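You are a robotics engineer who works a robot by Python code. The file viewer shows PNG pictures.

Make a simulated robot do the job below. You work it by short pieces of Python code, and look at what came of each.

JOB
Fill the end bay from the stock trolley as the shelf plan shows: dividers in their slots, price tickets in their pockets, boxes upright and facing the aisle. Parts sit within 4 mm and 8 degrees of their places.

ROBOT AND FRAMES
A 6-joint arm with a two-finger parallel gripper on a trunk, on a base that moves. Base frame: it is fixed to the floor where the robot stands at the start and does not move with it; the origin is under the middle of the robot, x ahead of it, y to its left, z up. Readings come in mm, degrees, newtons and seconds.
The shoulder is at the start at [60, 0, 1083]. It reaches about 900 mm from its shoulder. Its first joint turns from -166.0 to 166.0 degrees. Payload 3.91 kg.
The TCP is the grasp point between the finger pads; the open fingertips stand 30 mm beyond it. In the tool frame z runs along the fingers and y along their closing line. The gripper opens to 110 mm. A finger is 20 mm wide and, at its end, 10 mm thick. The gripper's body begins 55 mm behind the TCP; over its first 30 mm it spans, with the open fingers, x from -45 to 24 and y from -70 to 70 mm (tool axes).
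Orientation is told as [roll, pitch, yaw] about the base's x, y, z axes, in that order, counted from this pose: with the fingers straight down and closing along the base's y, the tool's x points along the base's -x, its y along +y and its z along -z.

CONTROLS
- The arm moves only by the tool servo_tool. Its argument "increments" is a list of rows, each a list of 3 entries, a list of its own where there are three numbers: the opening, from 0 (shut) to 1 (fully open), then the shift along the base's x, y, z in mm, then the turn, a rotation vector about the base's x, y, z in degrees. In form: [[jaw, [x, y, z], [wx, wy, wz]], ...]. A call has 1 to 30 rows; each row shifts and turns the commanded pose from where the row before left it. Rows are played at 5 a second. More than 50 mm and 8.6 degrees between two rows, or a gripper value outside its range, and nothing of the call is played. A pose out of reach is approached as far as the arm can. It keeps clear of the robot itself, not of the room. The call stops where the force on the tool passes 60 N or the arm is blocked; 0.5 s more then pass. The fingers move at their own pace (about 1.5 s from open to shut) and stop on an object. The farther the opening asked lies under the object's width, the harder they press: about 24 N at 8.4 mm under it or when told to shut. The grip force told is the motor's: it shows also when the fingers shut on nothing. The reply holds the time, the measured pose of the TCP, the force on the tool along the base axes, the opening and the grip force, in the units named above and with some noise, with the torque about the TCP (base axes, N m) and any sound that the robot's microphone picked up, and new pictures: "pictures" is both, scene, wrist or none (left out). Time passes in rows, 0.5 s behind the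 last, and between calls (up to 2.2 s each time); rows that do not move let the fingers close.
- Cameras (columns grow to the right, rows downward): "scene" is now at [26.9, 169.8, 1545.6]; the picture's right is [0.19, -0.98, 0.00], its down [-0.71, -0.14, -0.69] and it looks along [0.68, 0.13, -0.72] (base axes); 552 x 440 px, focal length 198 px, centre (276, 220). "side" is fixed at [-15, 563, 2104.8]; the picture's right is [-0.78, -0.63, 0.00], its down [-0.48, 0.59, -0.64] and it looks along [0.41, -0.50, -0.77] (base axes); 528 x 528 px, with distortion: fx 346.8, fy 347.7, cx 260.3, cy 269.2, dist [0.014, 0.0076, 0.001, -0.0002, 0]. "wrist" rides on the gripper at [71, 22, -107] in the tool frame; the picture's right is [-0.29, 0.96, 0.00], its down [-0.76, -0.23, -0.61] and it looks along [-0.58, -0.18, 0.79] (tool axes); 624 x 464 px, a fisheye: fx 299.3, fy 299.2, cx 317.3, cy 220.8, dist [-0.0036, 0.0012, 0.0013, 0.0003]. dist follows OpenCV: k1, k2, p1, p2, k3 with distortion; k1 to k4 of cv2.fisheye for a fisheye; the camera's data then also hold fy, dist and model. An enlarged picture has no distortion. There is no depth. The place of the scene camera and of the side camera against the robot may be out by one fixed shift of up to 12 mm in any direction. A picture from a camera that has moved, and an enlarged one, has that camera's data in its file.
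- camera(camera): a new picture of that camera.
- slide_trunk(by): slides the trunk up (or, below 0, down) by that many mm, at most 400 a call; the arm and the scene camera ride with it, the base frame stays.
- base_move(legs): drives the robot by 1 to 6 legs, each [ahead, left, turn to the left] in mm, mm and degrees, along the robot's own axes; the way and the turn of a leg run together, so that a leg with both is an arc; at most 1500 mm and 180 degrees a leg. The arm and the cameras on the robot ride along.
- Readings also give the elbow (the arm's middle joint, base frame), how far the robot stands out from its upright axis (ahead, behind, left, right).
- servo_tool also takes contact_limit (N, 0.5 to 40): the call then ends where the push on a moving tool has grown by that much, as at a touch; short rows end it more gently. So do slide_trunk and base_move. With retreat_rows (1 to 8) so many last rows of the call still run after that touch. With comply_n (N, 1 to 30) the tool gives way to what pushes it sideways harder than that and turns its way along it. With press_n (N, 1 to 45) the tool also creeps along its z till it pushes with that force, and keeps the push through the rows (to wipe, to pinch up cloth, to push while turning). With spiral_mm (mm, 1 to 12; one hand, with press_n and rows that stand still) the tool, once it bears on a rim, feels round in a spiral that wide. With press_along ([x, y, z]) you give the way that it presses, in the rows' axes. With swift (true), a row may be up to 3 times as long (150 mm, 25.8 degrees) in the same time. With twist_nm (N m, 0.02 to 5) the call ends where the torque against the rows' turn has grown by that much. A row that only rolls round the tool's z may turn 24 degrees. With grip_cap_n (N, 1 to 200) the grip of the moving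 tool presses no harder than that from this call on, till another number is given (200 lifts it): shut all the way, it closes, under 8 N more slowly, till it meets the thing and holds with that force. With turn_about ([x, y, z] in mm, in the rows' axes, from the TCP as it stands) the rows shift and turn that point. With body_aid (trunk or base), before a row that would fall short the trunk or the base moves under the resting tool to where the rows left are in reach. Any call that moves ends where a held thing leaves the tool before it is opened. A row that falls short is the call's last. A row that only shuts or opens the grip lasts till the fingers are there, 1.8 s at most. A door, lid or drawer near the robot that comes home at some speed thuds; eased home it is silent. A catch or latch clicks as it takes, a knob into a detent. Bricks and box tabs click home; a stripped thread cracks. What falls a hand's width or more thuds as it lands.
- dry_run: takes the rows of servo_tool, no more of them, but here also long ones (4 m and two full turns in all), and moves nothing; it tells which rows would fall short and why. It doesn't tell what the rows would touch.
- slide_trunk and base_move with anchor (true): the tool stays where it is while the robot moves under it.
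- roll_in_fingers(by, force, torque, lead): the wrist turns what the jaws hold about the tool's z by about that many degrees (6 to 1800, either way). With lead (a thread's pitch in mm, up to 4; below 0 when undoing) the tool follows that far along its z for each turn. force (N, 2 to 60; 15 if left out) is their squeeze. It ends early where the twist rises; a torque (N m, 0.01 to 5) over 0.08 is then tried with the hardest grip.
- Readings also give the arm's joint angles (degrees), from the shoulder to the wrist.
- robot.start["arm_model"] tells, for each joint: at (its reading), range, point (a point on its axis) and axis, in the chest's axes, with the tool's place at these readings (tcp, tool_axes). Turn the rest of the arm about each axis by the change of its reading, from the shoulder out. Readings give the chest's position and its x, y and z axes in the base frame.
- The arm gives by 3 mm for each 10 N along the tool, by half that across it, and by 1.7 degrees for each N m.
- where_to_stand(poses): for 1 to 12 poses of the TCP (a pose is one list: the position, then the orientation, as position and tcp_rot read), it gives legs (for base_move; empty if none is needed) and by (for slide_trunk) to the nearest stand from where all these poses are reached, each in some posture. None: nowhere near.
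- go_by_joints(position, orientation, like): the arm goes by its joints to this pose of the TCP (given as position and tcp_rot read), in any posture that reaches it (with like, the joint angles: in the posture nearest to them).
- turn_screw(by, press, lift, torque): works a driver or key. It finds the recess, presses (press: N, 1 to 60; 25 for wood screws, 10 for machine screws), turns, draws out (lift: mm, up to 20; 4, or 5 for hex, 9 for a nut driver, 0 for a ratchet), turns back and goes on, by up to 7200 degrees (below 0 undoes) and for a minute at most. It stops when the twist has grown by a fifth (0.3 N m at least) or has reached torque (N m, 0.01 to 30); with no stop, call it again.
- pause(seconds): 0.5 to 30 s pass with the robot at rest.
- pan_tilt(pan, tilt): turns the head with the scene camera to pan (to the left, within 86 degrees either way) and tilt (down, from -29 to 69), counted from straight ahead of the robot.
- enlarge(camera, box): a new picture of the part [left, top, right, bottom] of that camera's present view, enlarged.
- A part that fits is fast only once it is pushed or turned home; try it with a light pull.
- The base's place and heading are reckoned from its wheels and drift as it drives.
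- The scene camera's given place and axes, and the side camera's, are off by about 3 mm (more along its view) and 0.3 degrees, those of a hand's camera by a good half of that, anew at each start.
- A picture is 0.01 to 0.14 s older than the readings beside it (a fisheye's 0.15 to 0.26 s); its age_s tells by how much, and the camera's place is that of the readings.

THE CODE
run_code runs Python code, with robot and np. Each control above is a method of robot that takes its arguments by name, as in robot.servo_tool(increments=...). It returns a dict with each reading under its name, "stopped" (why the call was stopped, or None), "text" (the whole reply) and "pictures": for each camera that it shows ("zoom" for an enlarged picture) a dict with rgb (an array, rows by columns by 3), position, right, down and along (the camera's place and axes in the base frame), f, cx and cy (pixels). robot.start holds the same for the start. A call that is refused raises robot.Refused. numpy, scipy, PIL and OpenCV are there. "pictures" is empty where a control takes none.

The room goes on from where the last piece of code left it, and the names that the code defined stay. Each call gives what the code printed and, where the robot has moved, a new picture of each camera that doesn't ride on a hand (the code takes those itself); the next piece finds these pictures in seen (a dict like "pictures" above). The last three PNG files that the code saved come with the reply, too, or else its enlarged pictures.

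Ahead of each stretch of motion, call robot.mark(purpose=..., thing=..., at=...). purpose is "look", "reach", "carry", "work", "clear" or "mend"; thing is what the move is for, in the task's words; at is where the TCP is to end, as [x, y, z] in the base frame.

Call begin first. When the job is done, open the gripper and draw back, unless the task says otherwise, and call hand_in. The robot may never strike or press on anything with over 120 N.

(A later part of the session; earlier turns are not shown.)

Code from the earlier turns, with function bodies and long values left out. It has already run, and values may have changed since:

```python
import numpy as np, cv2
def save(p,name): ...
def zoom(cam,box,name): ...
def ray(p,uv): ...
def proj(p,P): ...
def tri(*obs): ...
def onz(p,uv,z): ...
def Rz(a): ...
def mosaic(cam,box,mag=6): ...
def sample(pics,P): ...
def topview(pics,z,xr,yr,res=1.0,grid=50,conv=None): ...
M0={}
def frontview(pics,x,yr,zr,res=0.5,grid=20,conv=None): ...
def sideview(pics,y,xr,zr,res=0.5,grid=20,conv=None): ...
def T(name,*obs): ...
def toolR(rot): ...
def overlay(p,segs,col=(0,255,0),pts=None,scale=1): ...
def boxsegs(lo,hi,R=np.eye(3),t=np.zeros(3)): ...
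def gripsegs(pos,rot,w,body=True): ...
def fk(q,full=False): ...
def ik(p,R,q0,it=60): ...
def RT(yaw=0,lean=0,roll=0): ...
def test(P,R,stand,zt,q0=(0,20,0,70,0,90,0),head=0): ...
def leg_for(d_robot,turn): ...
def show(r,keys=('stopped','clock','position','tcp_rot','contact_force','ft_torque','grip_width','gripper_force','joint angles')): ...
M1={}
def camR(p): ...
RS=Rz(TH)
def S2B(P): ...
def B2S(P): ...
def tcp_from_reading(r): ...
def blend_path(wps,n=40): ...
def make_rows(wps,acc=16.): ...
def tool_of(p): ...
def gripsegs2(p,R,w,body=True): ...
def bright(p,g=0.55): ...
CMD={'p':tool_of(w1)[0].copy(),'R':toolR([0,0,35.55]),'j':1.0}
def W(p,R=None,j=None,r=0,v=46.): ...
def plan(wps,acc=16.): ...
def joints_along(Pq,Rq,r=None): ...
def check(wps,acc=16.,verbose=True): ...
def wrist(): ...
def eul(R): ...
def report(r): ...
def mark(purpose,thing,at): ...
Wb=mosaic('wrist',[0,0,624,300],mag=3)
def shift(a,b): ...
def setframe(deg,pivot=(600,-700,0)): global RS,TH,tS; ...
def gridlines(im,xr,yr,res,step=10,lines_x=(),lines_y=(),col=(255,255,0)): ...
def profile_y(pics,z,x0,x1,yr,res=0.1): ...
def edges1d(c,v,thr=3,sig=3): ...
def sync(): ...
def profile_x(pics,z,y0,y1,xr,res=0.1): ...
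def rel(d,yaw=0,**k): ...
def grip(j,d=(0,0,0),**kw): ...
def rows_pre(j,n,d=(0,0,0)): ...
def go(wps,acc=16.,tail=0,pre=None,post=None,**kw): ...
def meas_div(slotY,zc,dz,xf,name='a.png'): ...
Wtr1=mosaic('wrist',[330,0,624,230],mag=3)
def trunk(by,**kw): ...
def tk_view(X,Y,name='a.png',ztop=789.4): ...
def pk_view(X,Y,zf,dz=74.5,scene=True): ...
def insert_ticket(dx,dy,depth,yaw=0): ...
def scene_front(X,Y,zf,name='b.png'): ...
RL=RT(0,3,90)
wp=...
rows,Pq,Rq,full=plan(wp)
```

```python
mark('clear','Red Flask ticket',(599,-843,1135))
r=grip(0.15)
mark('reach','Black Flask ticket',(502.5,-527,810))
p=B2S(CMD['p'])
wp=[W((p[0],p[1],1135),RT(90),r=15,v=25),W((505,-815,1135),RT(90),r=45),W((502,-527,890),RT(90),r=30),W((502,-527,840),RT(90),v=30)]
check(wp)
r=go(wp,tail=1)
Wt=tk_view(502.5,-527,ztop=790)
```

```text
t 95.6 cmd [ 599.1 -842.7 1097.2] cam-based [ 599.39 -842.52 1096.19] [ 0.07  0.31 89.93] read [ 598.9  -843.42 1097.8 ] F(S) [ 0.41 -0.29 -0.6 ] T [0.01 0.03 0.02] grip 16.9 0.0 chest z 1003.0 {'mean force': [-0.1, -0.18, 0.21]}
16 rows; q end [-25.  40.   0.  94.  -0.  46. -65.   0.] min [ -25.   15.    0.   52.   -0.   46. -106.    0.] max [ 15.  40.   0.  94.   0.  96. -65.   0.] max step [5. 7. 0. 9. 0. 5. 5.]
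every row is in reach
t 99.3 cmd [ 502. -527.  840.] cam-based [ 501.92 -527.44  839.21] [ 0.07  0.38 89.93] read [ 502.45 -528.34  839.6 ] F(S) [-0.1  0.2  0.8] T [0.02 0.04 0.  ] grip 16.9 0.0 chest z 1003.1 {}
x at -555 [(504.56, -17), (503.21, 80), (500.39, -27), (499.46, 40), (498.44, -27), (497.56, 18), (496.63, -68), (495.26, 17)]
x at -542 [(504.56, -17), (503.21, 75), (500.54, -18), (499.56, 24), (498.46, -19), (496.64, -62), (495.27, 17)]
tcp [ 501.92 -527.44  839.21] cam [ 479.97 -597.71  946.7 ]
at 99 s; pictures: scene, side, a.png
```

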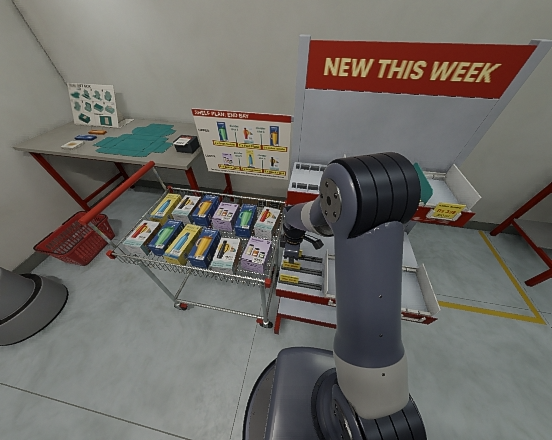

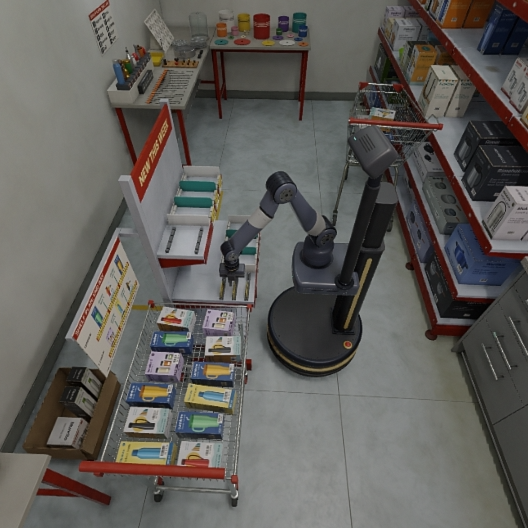

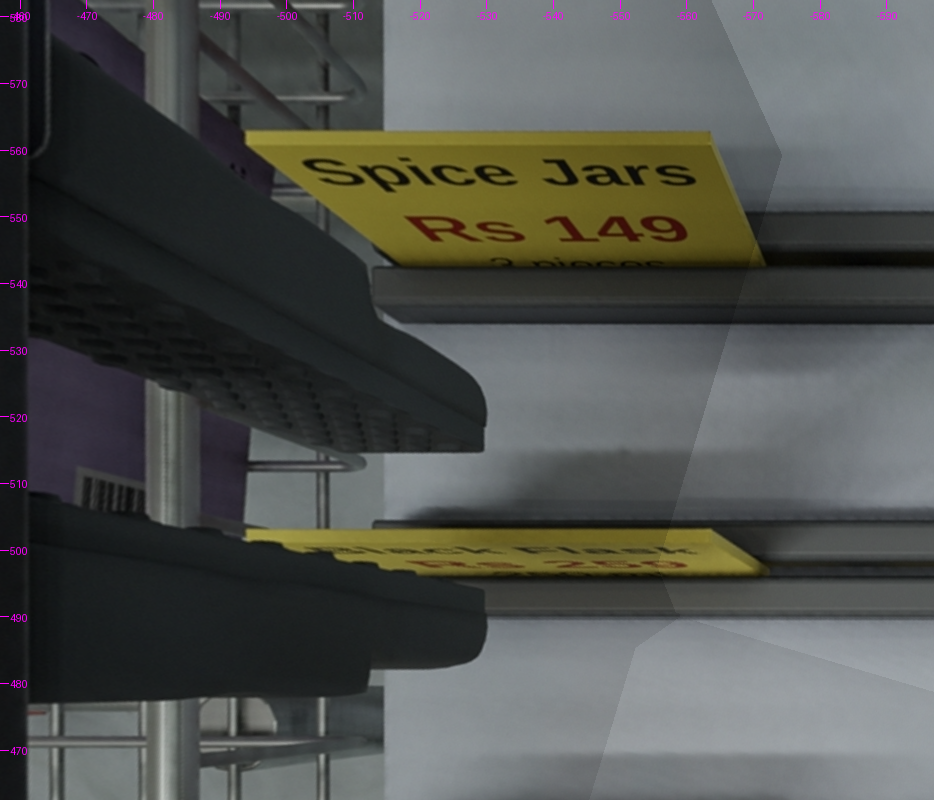

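```python
r=go([rel((0.3,-1.2,-13),0,r=7,v=12),rel((0.3,-1.2,-30),0,v=10)],acc=10,post=(0,3))
assert 0.5<r['grip_width']<2.5
Wtr2=mosaic('wrist',[150,100,480,260],mag=3)
p=B2S(CMD['p'])
wp=[W((p[0],p[1],895),RT(90),r=30,v=30),W((400,-964,895),RT(90),r=40),W((400,-964,828),RT(90),v=22)]
check(wp)
mark('carry','Black Flask ticket to lower right pocket',(400,-964,788))
r=go(wp,tail=2)
Wp1=pk_view(401,-964,744)
```

```text
t 101.4 cmd [ 502.3 -528.2  810. ] cam-based [ 502.59 -527.52  809.95] [ 0.1   0.33 89.94] read [ 501.88 -528.79  810.3 ] F(S) [0.35 0.49 1.9 ] T [0.03 0.04 0.02] grip 0.9 24.2 chest z 1003.1 {'mean force': [0.11, -0.1, 1.68]}
18 rows; q end [  41.   37.    0.  103.    0.   40. -132.    0.] min [ -25.   23.    0.   94.    0.   40. -132.    0.] max [ 42.  44.   0. 110.   0.  53. -66.   0.] max step [7. 4. 0. 4. 0. 4. 7.]
every row is in reach
t 105.5 cmd [ 400. -964.  828.] cam-based [ 399.05 -964.72  827.72] [ 0.09  0.36 89.88] read [ 398.36 -964.38  827.9 ] F(S) [ 0.42  0.07 -0.3 ] T [-0.01 -0.02  0.01] grip 0.9 23.9 chest z 1004.0 {'mean force': [-0.39, -0.18, -0.17]}
tcp [ 399.05 -964.72  827.72] cam [  377.07 -1034.99   935.2 ]
fascia [(407.01, -9), (405.59, -25), (404.14, 37), (400.7, -28)]
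ticket bottom [(400.71, 15), (398.14, -63), (396.54, 13)]
at 106 s; pictures: scene, side, a.png, b.png
```

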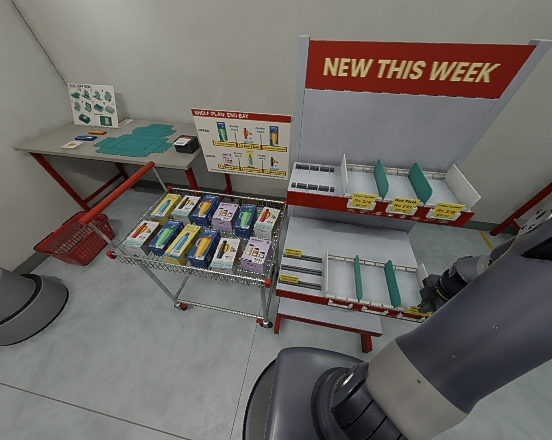

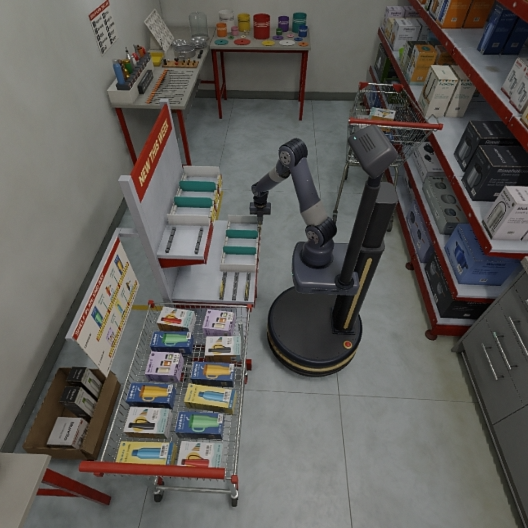

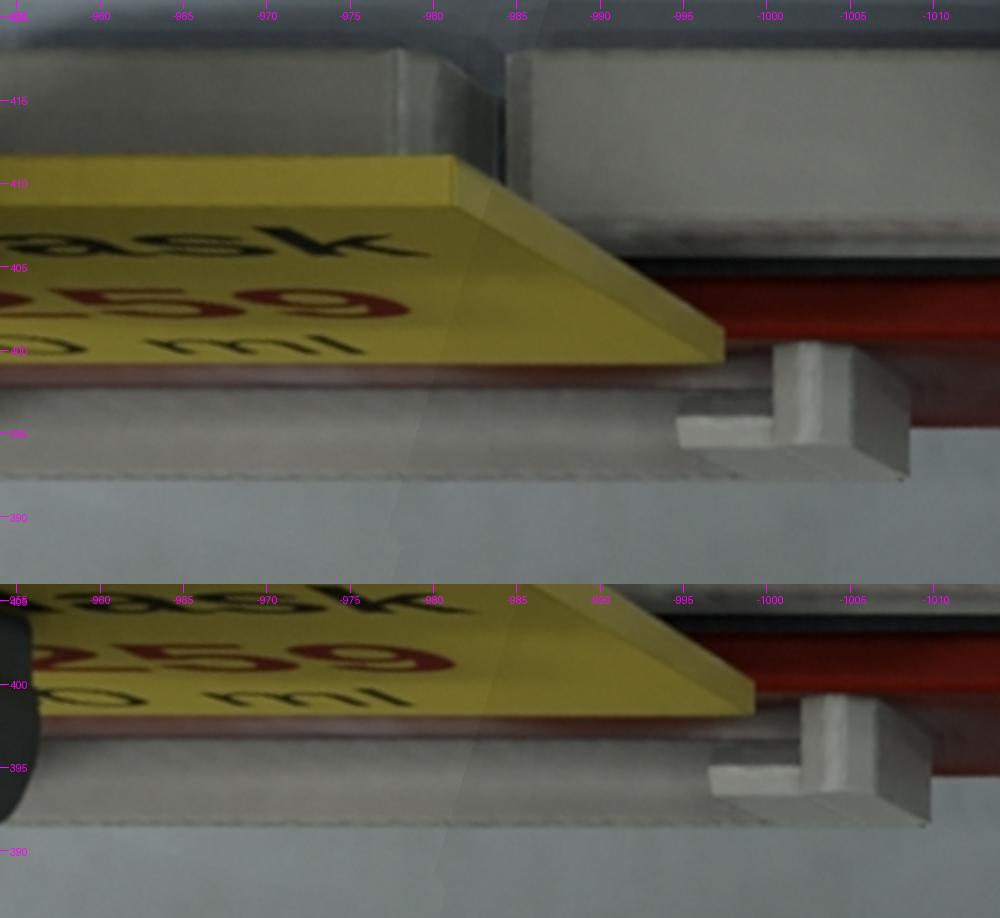

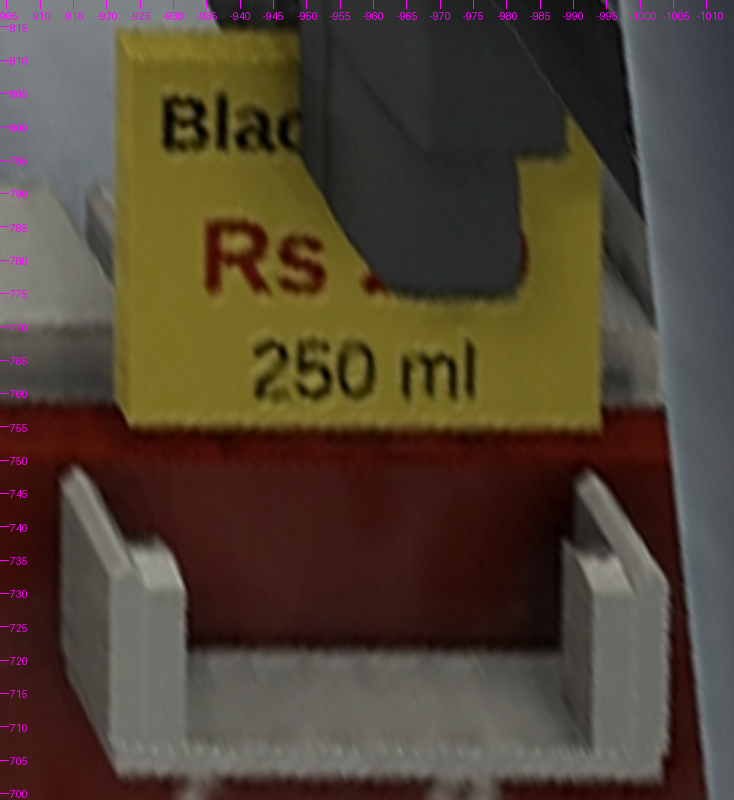

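```python
r=insert_ticket(-0.4,0.7,39.8)
scene_front(401,-964,744)
```

```text
t 107.9 cmd [ 399.6 -963.3  788.2] cam-based [ 400.29 -963.12  787.96] [ 0.15  0.31 89.87] read [ 399.83 -963.72  788.  ] F(S) [-0.35  0.37  0.1 ] T [-0.    0.06  0.  ] grip 0.9 23.9 chest z 1004.0 {}
at 108 s; pictures: scene, side, b.png
```

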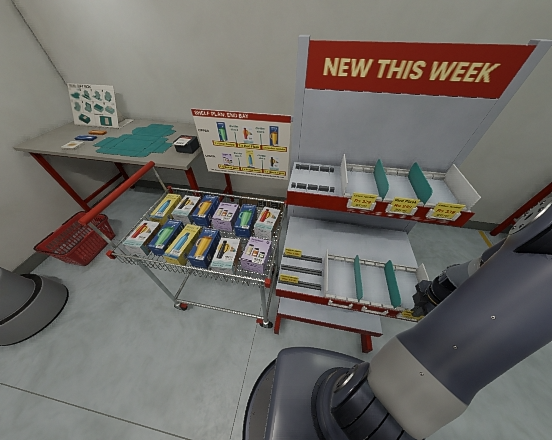

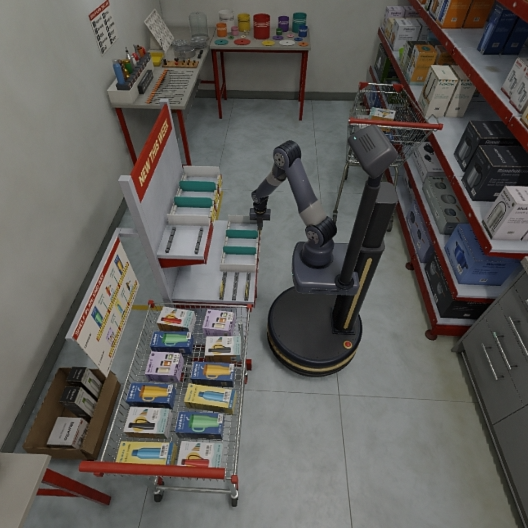

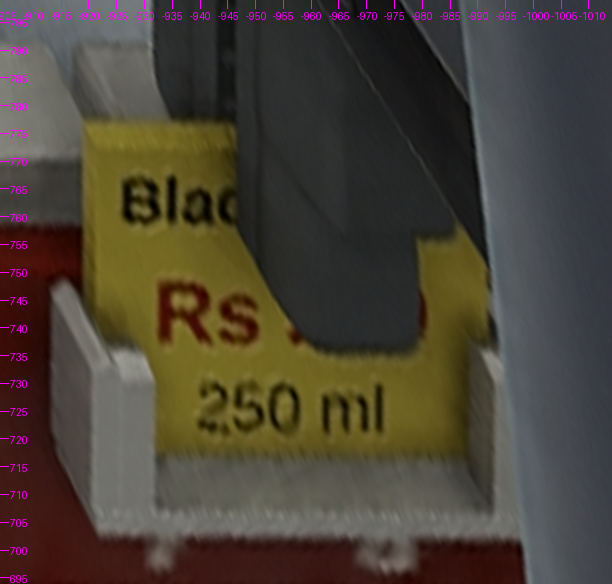

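```python
mark('clear','Black Flask ticket',(400,-963,850))
r=grip(0.15)
mark('reach','School Bottle ticket',(442.3,-528,810))
p=B2S(CMD['p'])
wp=[W((p[0],p[1],858),RT(90),r=25,v=28),W((442.3,-528.3,858),RT(90),r=18),W((442.3,-528.3,809.7),RT(90),v=15)]
check(wp)
r=go(wp,post=(0,3))
Wt1=tk_view(442.5,-528,ztop=789.8)
```

```text
t 109.1 cmd [ 399.6 -963.3  788.2] cam-based [ 399.68 -963.28  788.15] [-0.16  0.26 89.88] read [ 400.95 -962.68  788.7 ] F(S) [ 0.79 -0.45  0.2 ] T [-0.02  0.    0.01] grip 17.2 0.0 chest z 1004.0 {'mean force': [-0.32, -0.34, -0.29]}
17 rows; q end [-28.  39.   0. 105.  -0.  36. -62.   0.] min [ -28.   26.    0.  103.   -0.   34. -132.    0.] max [ 41.  43.   0. 116.   0.  43. -62.   0.] max step [8. 4. 0. 4. 0. 4. 8.]
every row is in reach
t 114.5 cmd [ 442.3 -528.3  809.7] cam-based [ 442.47 -528.36  810.28] [-0.04  0.28 90.02] read [ 442.72 -527.87  809.6 ] F(S) [-3.99  1.65  1.1 ] T [0.   0.11 0.04] grip 1.1 24.0 chest z 1002.5 {'mean force': [-1.69, -0.57, 0.61]}
x at -556 [(443.79, 48), (441.78, -18), (440.69, -24), (439.8, 26), (438.45, -21), (436.33, -41), (434.48, 14)]
x at -543 [(452.04, -12), (443.81, 47), (441.75, -25), (440.65, -20), (437.14, 15), (436.3, -18)]
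tcp [ 442.47 -528.36  810.28] cam [ 420.42 -598.85  917.6 ]
at 115 s; pictures: scene, side, a.png
```

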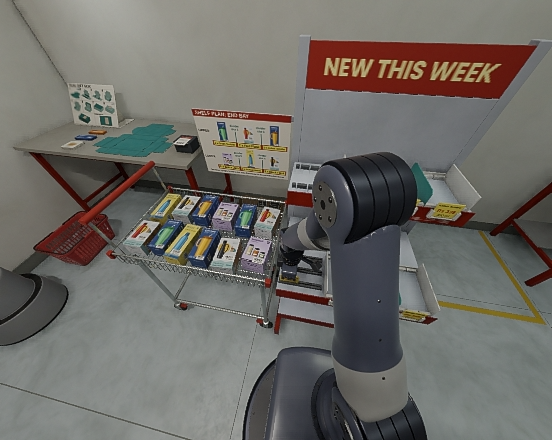

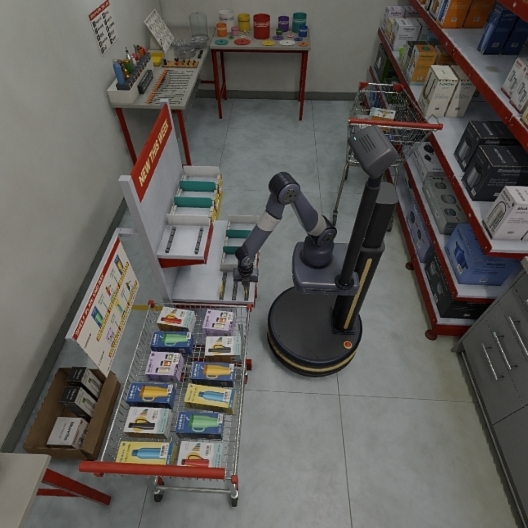

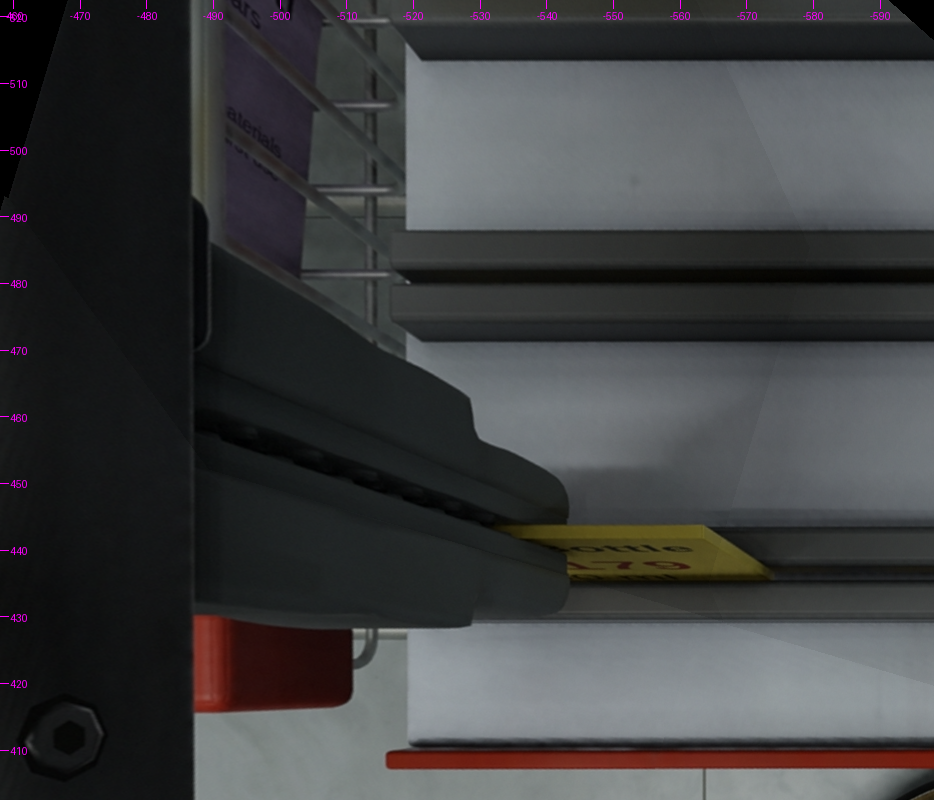

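```python
p=B2S(CMD['p'])
wp=[W((p[0]-0.7,p[1],893),RT(90),r=30,v=30),W((399.6,-843.7,893),RT(90),r=40),W((399.6,-843.7,828),RT(90),v=22)]
check(wp)
mark('carry','School Bottle ticket to lower middle pocket',(400,-844,788))
r=go(wp,tail=2)
Wp1=pk_view(401,-844,744,dz=75)
```

```text
15 rows; q end [  25.   31.    0.  116.    0.   33. -116.    0.] min [ -28.   19.    0.  104.    0.   33. -116.    0.] max [ 25.  39.   0. 116.   0.  48. -62.   0.] max step [8. 4. 0. 4. 0. 5. 8.]
every row is in reach
t 118.0 cmd [ 399.6 -843.7  828. ] cam-based [ 401.3  -843.39  827.29] [-0.25  0.33 89.81] read [ 400.45 -843.51  826.3 ] F(S) [-0.66  0.11  0.5 ] T [0.02 0.05 0.03] grip 1.1 24.3 chest z 1003.7 {'mean force': [0.21, -0.16, -0.26]}
tcp [ 401.3  -843.39  827.29] cam [ 378.59 -913.71  934.6 ]
fascia [(408.36, -10), (406.93, -24), (405.54, 41), (403.04, 9), (402.0, -30), (397.6, 11)]
ticket bottom [(400.89, -66), (397.96, 15)]
at 118 s; pictures: scene, side, a.png, b.png
```

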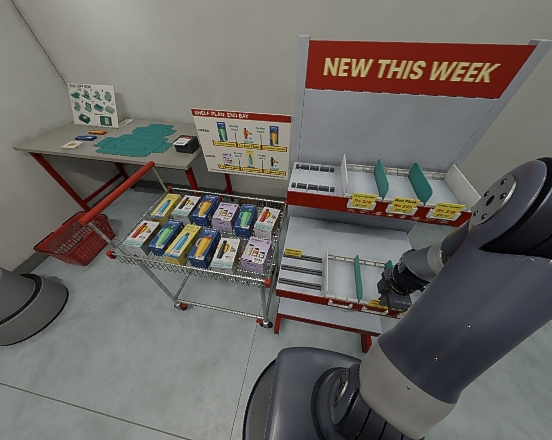

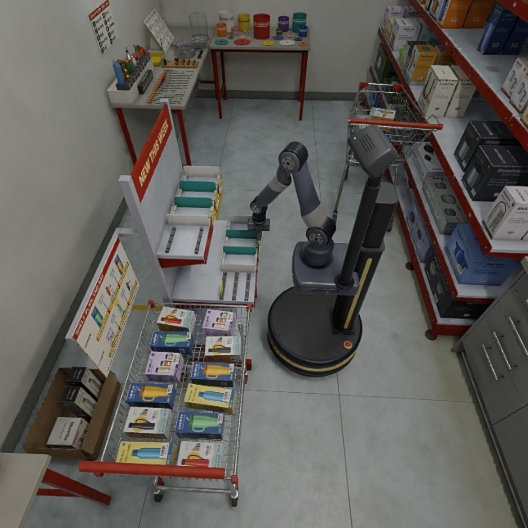

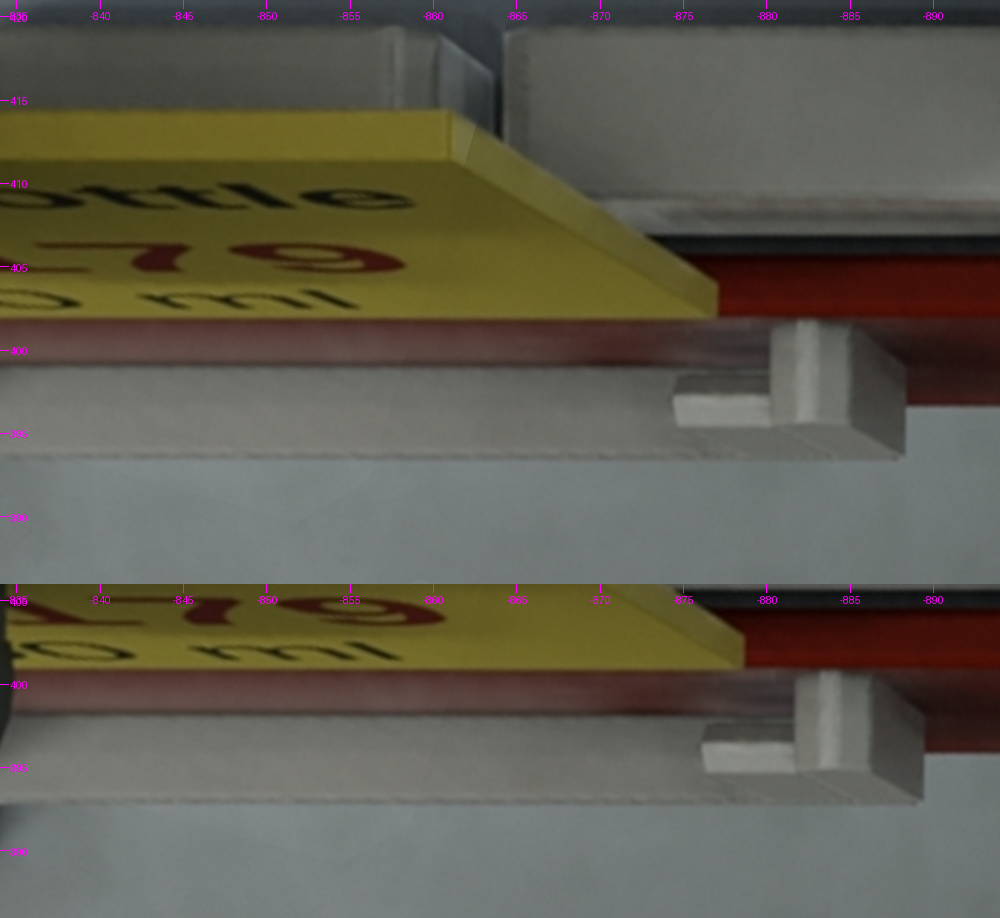

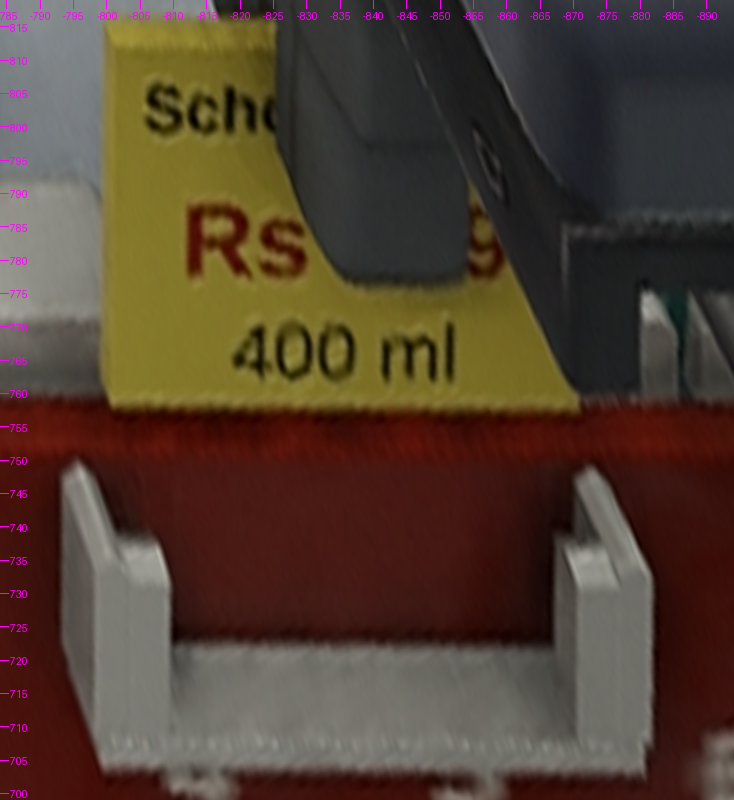

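```python
r=insert_ticket(-1.9,0.3,38.8)
scene_front(401,-844,744)
```

```text
t 120.5 cmd [ 397.7 -843.4  789.2] cam-based [ 398.79 -843.51  787.76] [-0.47  0.26 89.82] read [ 397.9  -844.13  788.5 ] F(S) [1.65 0.41 0.9 ] T [ 0.01 -0.13 -0.02] grip 1.1 23.5 chest z 1003.7 {}
at 121 s; pictures: scene, side, b.png
```

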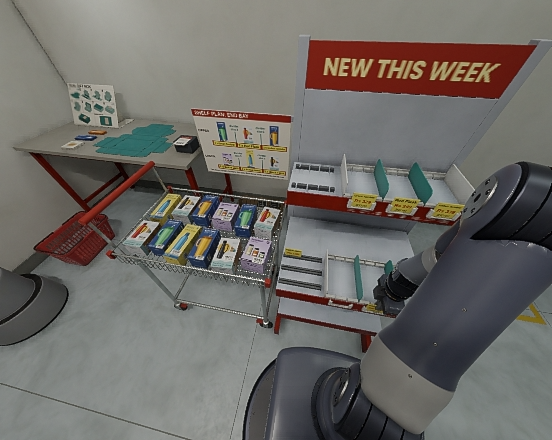

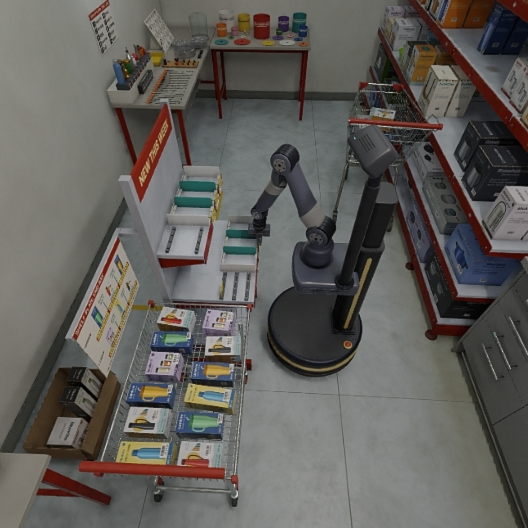

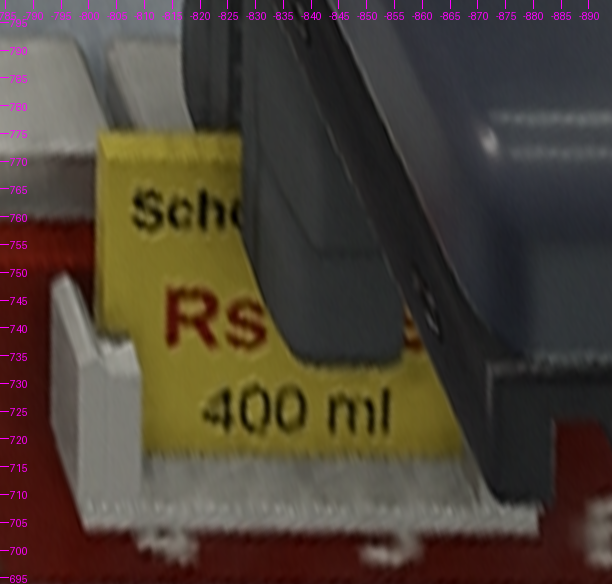

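```python
mark('clear','School Bottle ticket',(398,-843,850))
r=grip(0.15)
mark('reach','Spice Jars ticket',(558,-528,810))
p=B2S(CMD['p'])
wp=[W((p[0],p[1],856),RT(90),r=25,v=28),W((555.4,-528.5,856),RL,r=16),W((557.7,-528.5,809.7),RL,v=14)]
check(wp)
r=go(wp,post=(0,3))
Wt1=tk_view(560,-528,ztop=789.8)
```

```text
t 121.1 cmd [ 397.7 -843.4  789.2] cam-based [ 399.65 -844.67  788.46] [ 0.09  0.33 89.87] read [ 397.4  -844.14  788.1 ] F(S) [-0.13  0.34 -0.4 ] T [ 0.01 -0.01 -0.01] grip 16.9 0.0 chest z 1003.7 {'mean force': [0.53, 1.15, 0.27]}
16 rows; q end [-22.  48.   0.  86.  -2.  43. -67.   0.] min [ -22.   26.    0.   86.   -2.   26. -116.    0.] max [ 25.  48.   0. 116.   0.  48. -67.   0.] max step [7. 4. 0. 5. 0. 5. 7.]
every row is in reach
t 125.6 cmd [ 557.7 -528.5  809.7] cam-based [ 558.54 -528.99  808.41] [-2.92  0.21 89.95] read [ 558.58 -529.04  809.  ] F(S) [-0.48 -0.15 -0.2 ] T [ 0.02  0.02 -0.03] grip 1.1 24.5 chest z 1003.8 {'mean force': [-0.01, 0.01, -0.05]}
x at -556 [(560.6, 57), (557.74, -25), (556.67, 18), (555.27, -27), (554.1, 16), (553.19, -50), (551.87, 13)]
x at -543 [(569.12, -18), (560.64, 55), (557.79, -27)]
tcp [ 558.54 -528.99  808.41] cam [ 531.05 -599.58  914.4 ]
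at 126 s; pictures: scene, side, a.png
```

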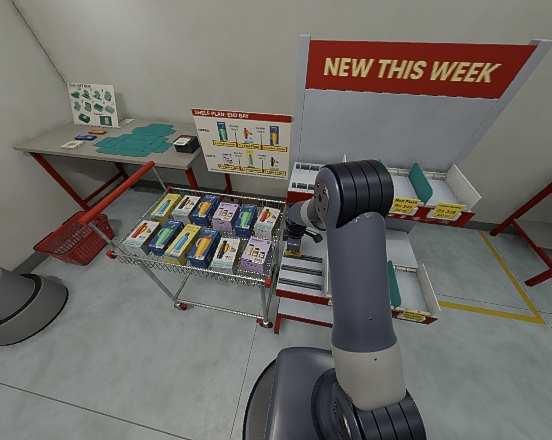

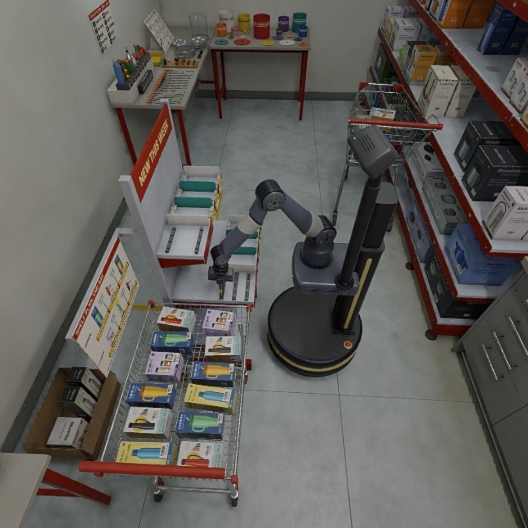

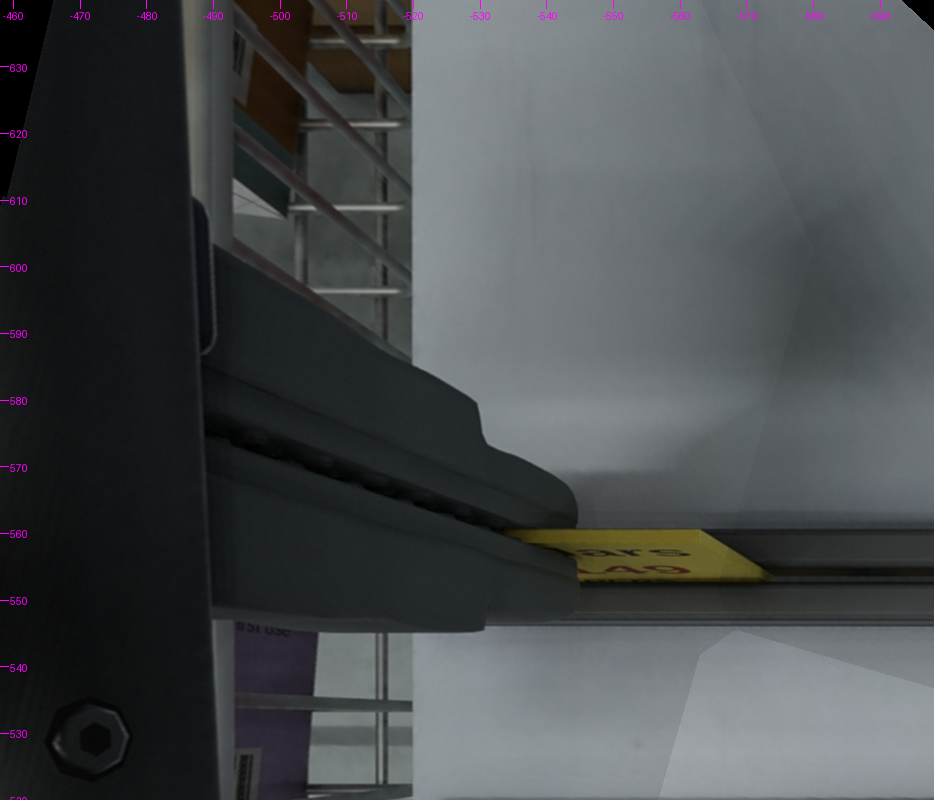

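```python
wp=[W((556.2,-528.5,842),RL,r=12,v=15),W((500,-560,895),RL,r=35),W((399.3,-725,895),RT(90),r=35),W((399.3,-725,827.5),RT(90),v=22)]
check(wp)
rows,Pq,Rq,full=plan(wp); print(B2S(Pq).round(0).tolist())
mark('carry','Spice Jars ticket to lower left pocket',(400,-725,787))
r=go(wp,tail=2)
Wp1=pk_view(401,-724,744,dz=73.6)
```

```text
13 rows; q end [  4.  28.   0. 121.   0.  30. -94.   0.] min [-22.  18.   0.  86.  -2.  30. -94.   0.] max [  4.  48.   0. 121.   0.  48. -67.   0.] max step [6. 7. 0. 6. 0. 5. 6.]
every row is in reach
[[558.0, -528.0, 810.0], [557.0, -528.0, 817.0], [557.0, -529.0, 832.0], [551.0, -532.0, 847.0], [532.0, -542.0, 865.0], [503.0, -563.0, 889.0], [476.0, -599.0, 895.0], [453.0, -638.0, 895.0], [429.0, -676.0, 895.0], [409.0, -708.0, 893.0], [401.0, -723.0, 877.0], [399.0, -725.0, 856.0], [399.0, -725.0, 835.0], [399.0, -725.0, 828.0]]
t 128.9 cmd [ 399.3 -725.   827.5] cam-based [ 400.62 -724.37  827.85] [-0.26  0.12 89.92] read [ 399.3  -725.23  828.6 ] F(S) [-0.04 -0.22 -0.8 ] T [ 0.01 -0.04  0.  ] grip 1.1 23.9 chest z 1004.3 {'mean force': [-0.37, 0.18, -0.44]}
tcp [ 400.62 -724.37  827.85] cam [ 378.04 -795.12  934.9 ]
fascia [(408.89, -9), (407.41, -27), (406.03, 39), (403.58, 11), (402.55, -25), (397.93, 14), (397.07, -8)]
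ticket bottom [(400.22, -59), (398.13, 17)]
at 129 s; pictures: scene, side, a.png, b.png
```

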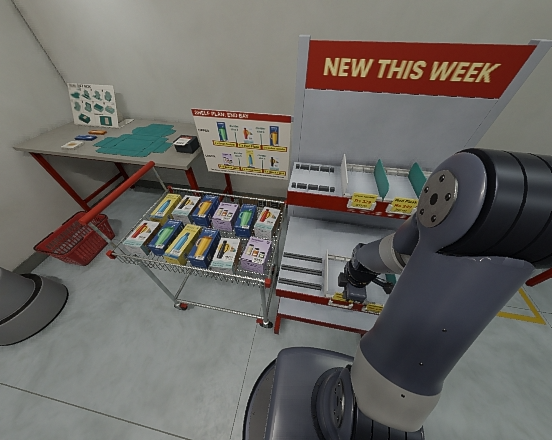

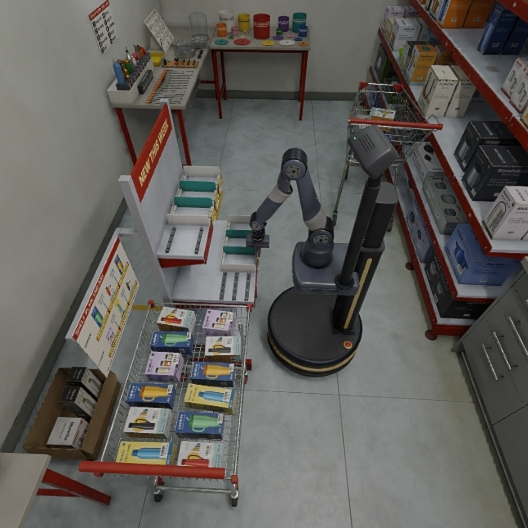

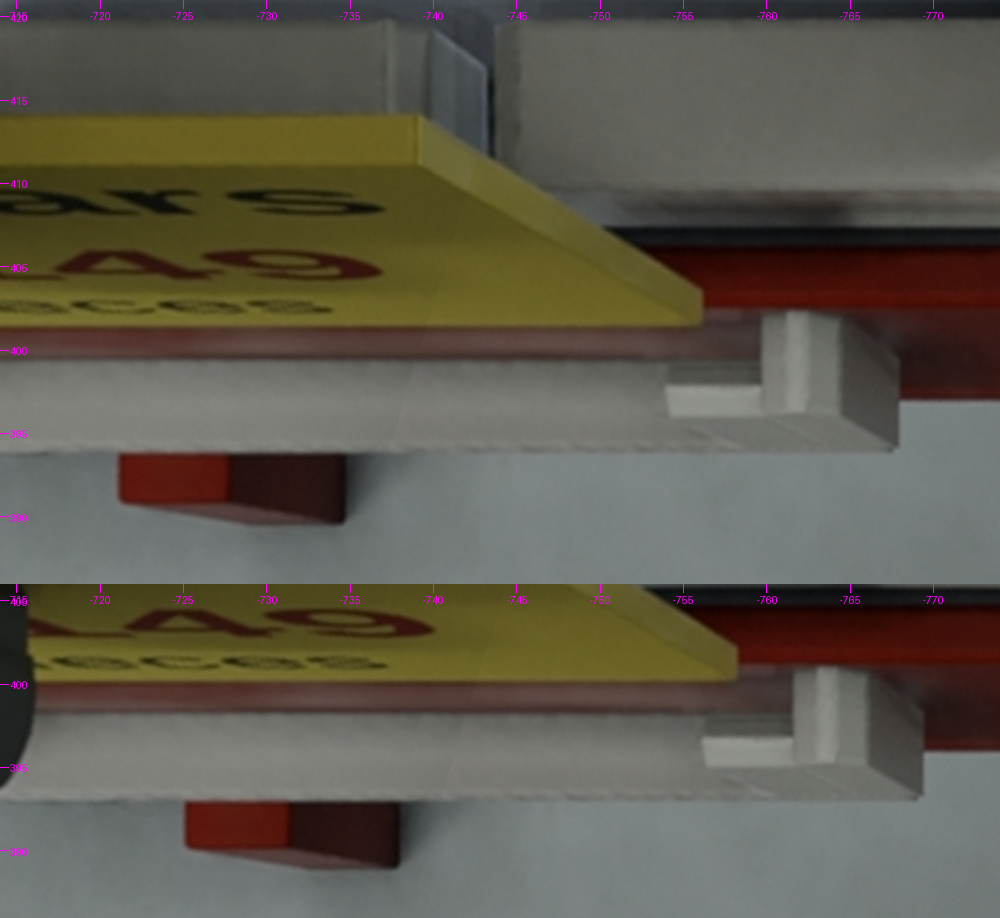

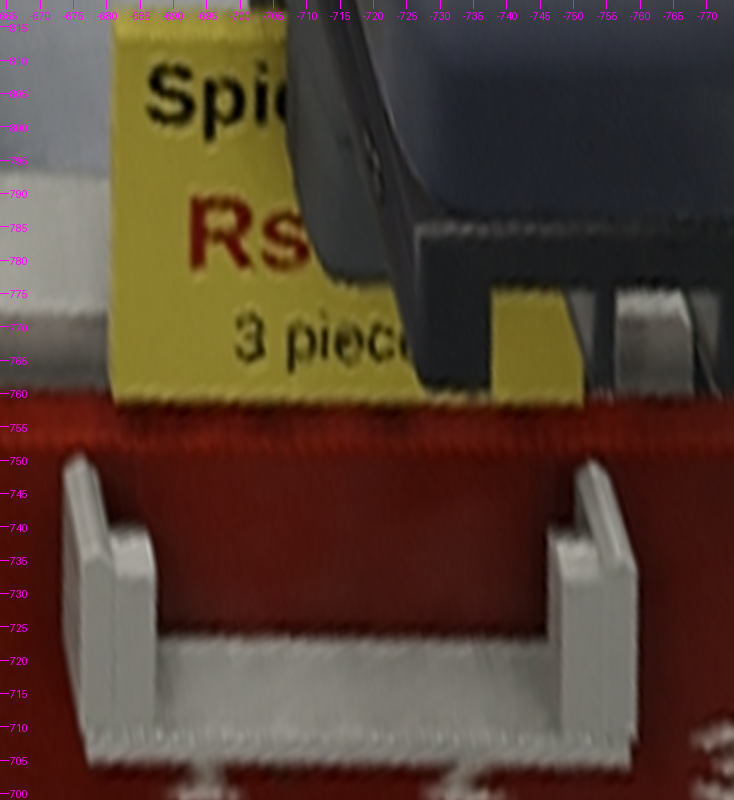

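```python
r=insert_ticket(-0.6,0.2,41)
scene_front(401,-724,744)
M2={}; M2['tr']=mosaic('scene',[110,180,285,290]); M2['sign']=mosaic('scene',[190,105,295,180]); M2['head']=mosaic('scene',[300,35,545,110],mag=4)
M2['sd']=mosaic('side',[100,300,262,480])
save(topview(M2['tr'],775,(380,900),(-450,300),res=0.7),'a.png')
```

```text
t 132.0 cmd [ 398.7 -724.8  786.5] cam-based [ 399.43 -725.39  788.24] [-0.32  0.07 89.85] read [ 398.82 -724.88  787.3 ] F(S) [0.45 0.29 0.2 ] T [-0.03 -0.04  0.01] grip 1.1 23.6 chest z 1004.3 {}
at 132 s; pictures: scene, side, b.png, a.png
```

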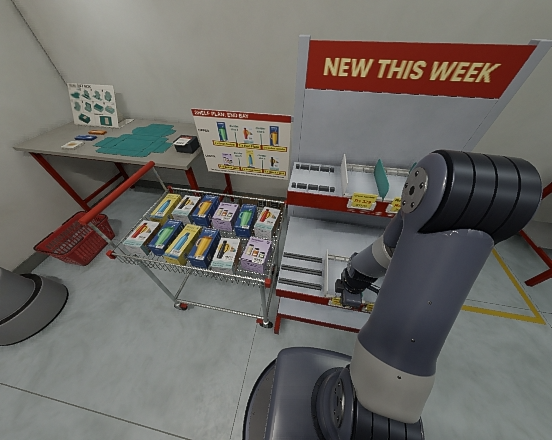

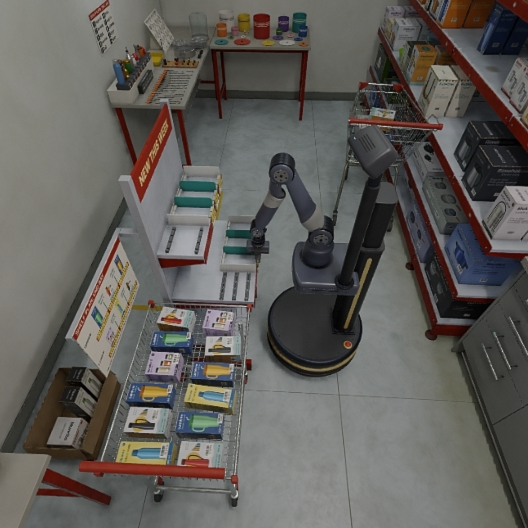

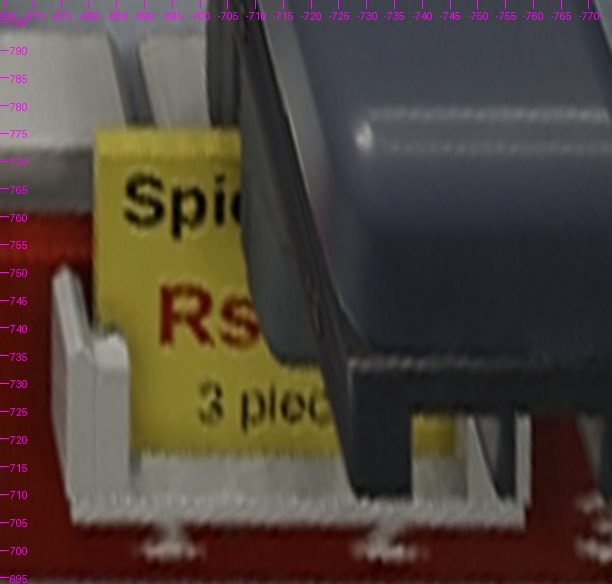

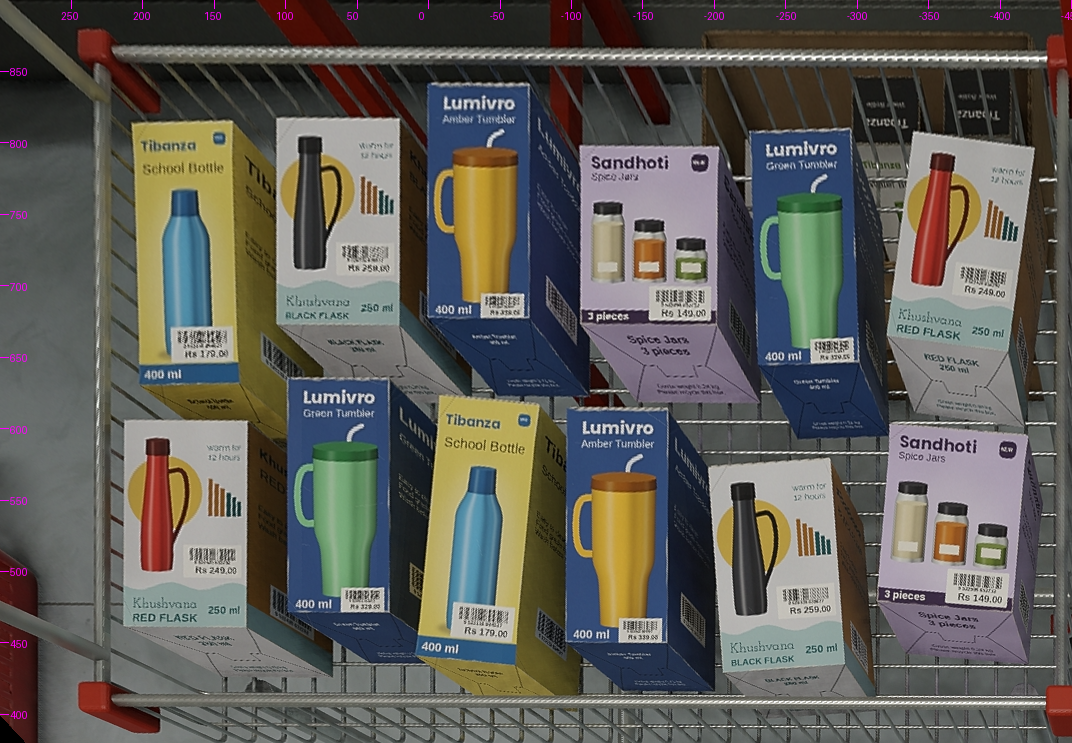

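```python
from scipy.optimize import least_squares
sift=cv2.SIFT_create(nfeatures=0,contrastThreshold=0.02)
def ortho_feats(pics,kind,val,ar,br,res):
    im=(topview(pics,val,ar,br,res=res,grid=0) if kind=='top' else frontview(pics,val,ar,br,res=res,grid=0))
    g=cv2.cvtColor(im,cv2.COLOR_RGB2GRAY); m=cv2.erode((im.max(2)>0).astype(np.uint8),np.ones((15,15)))
    g=cv2.createCLAHE(2.0,(8,8)).apply(g)
    k,d=sift.detectAndCompute(g,m); uv=np.array([x.pt for x in k]).reshape(-1,2)
    if kind=='top': P=np.c_[ar[1]-uv[:,1]*res,br[1]-uv[:,0]*res,np.full(len(uv),val)]
    else: P=np.c_[np.full(len(uv),val),ar[1]-uv[:,0]*res,br[1]-uv[:,1]*res]
    return dict(P=P,d=d,im=im,C=B2S(pics[0]['position']),R=RS.T@camR(pics[0]),sz=np.array([x.size for x in k])*res)
def match(A,B,maxd=45,ratio=0.8):
    D=((A['d']**2).sum(1)[:,None]+(B['d']**2).sum(1)[None]-2*A['d']@B['d'].T)
    G=np.linalg.norm(A['P'][:,None]-B['P'][None],axis=2); D=np.where(G<maxd,D,1e9)
    o=np.argsort(D,1)[:,:2]; i=np.arange(len(D)); ok=(D[i,o[:,0]]<ratio**2*D[i,o[:,1]])&(D[i,o[:,0]]<250**2)&(D.argmin(0)[o[:,0]]==i)
    return np.c_[i[ok],o[ok,0]]
TR=((400,880),(-450,240))
F={k:ortho_feats(v,'top',775,*TR,0.6) for k,v in dict(m0=M0['sc_tr'],m1=M1['tr'],m2=M2['tr'],sd=M2['sd'],wb=Wb,w1=Wtr1).items()}
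for k in F:
    m=match(F['m1'],F[k]); d=F[k]['P'][m[:,1]]-F['m1']['P'][m[:,0]]
    print(k,len(F[k]['P']),len(m),np.median(d,0),F[k]['C'])
save(F['wb']['im'],'a.png'); save(F['w1']['im'],'b.png')
```

```text
m0 9156 1508 [-1.1  19.49  0.  ] [ 116.98  118.2  1545.6 ]
m1 10413 10413 [0. 0. 0.] [  76.78 -535.74 1545.6 ]
m2 9372 2589 [-1.69 -1.71  0.  ] [  77.67 -535.52 1466.5 ]
sd 7271 1297 [ 4.73 17.12  0.  ] [ 313.31  461.45 2104.8 ]
wb 4040 401 [ 17.59 -26.86   0.  ] [ 618.9  -596.32 1278.  ]
w1 4937 658 [ 17.18 -19.31   0.  ] [ 625.82 -488.06 1207.  ]
at 132 s; pictures: a.png, b.png
```

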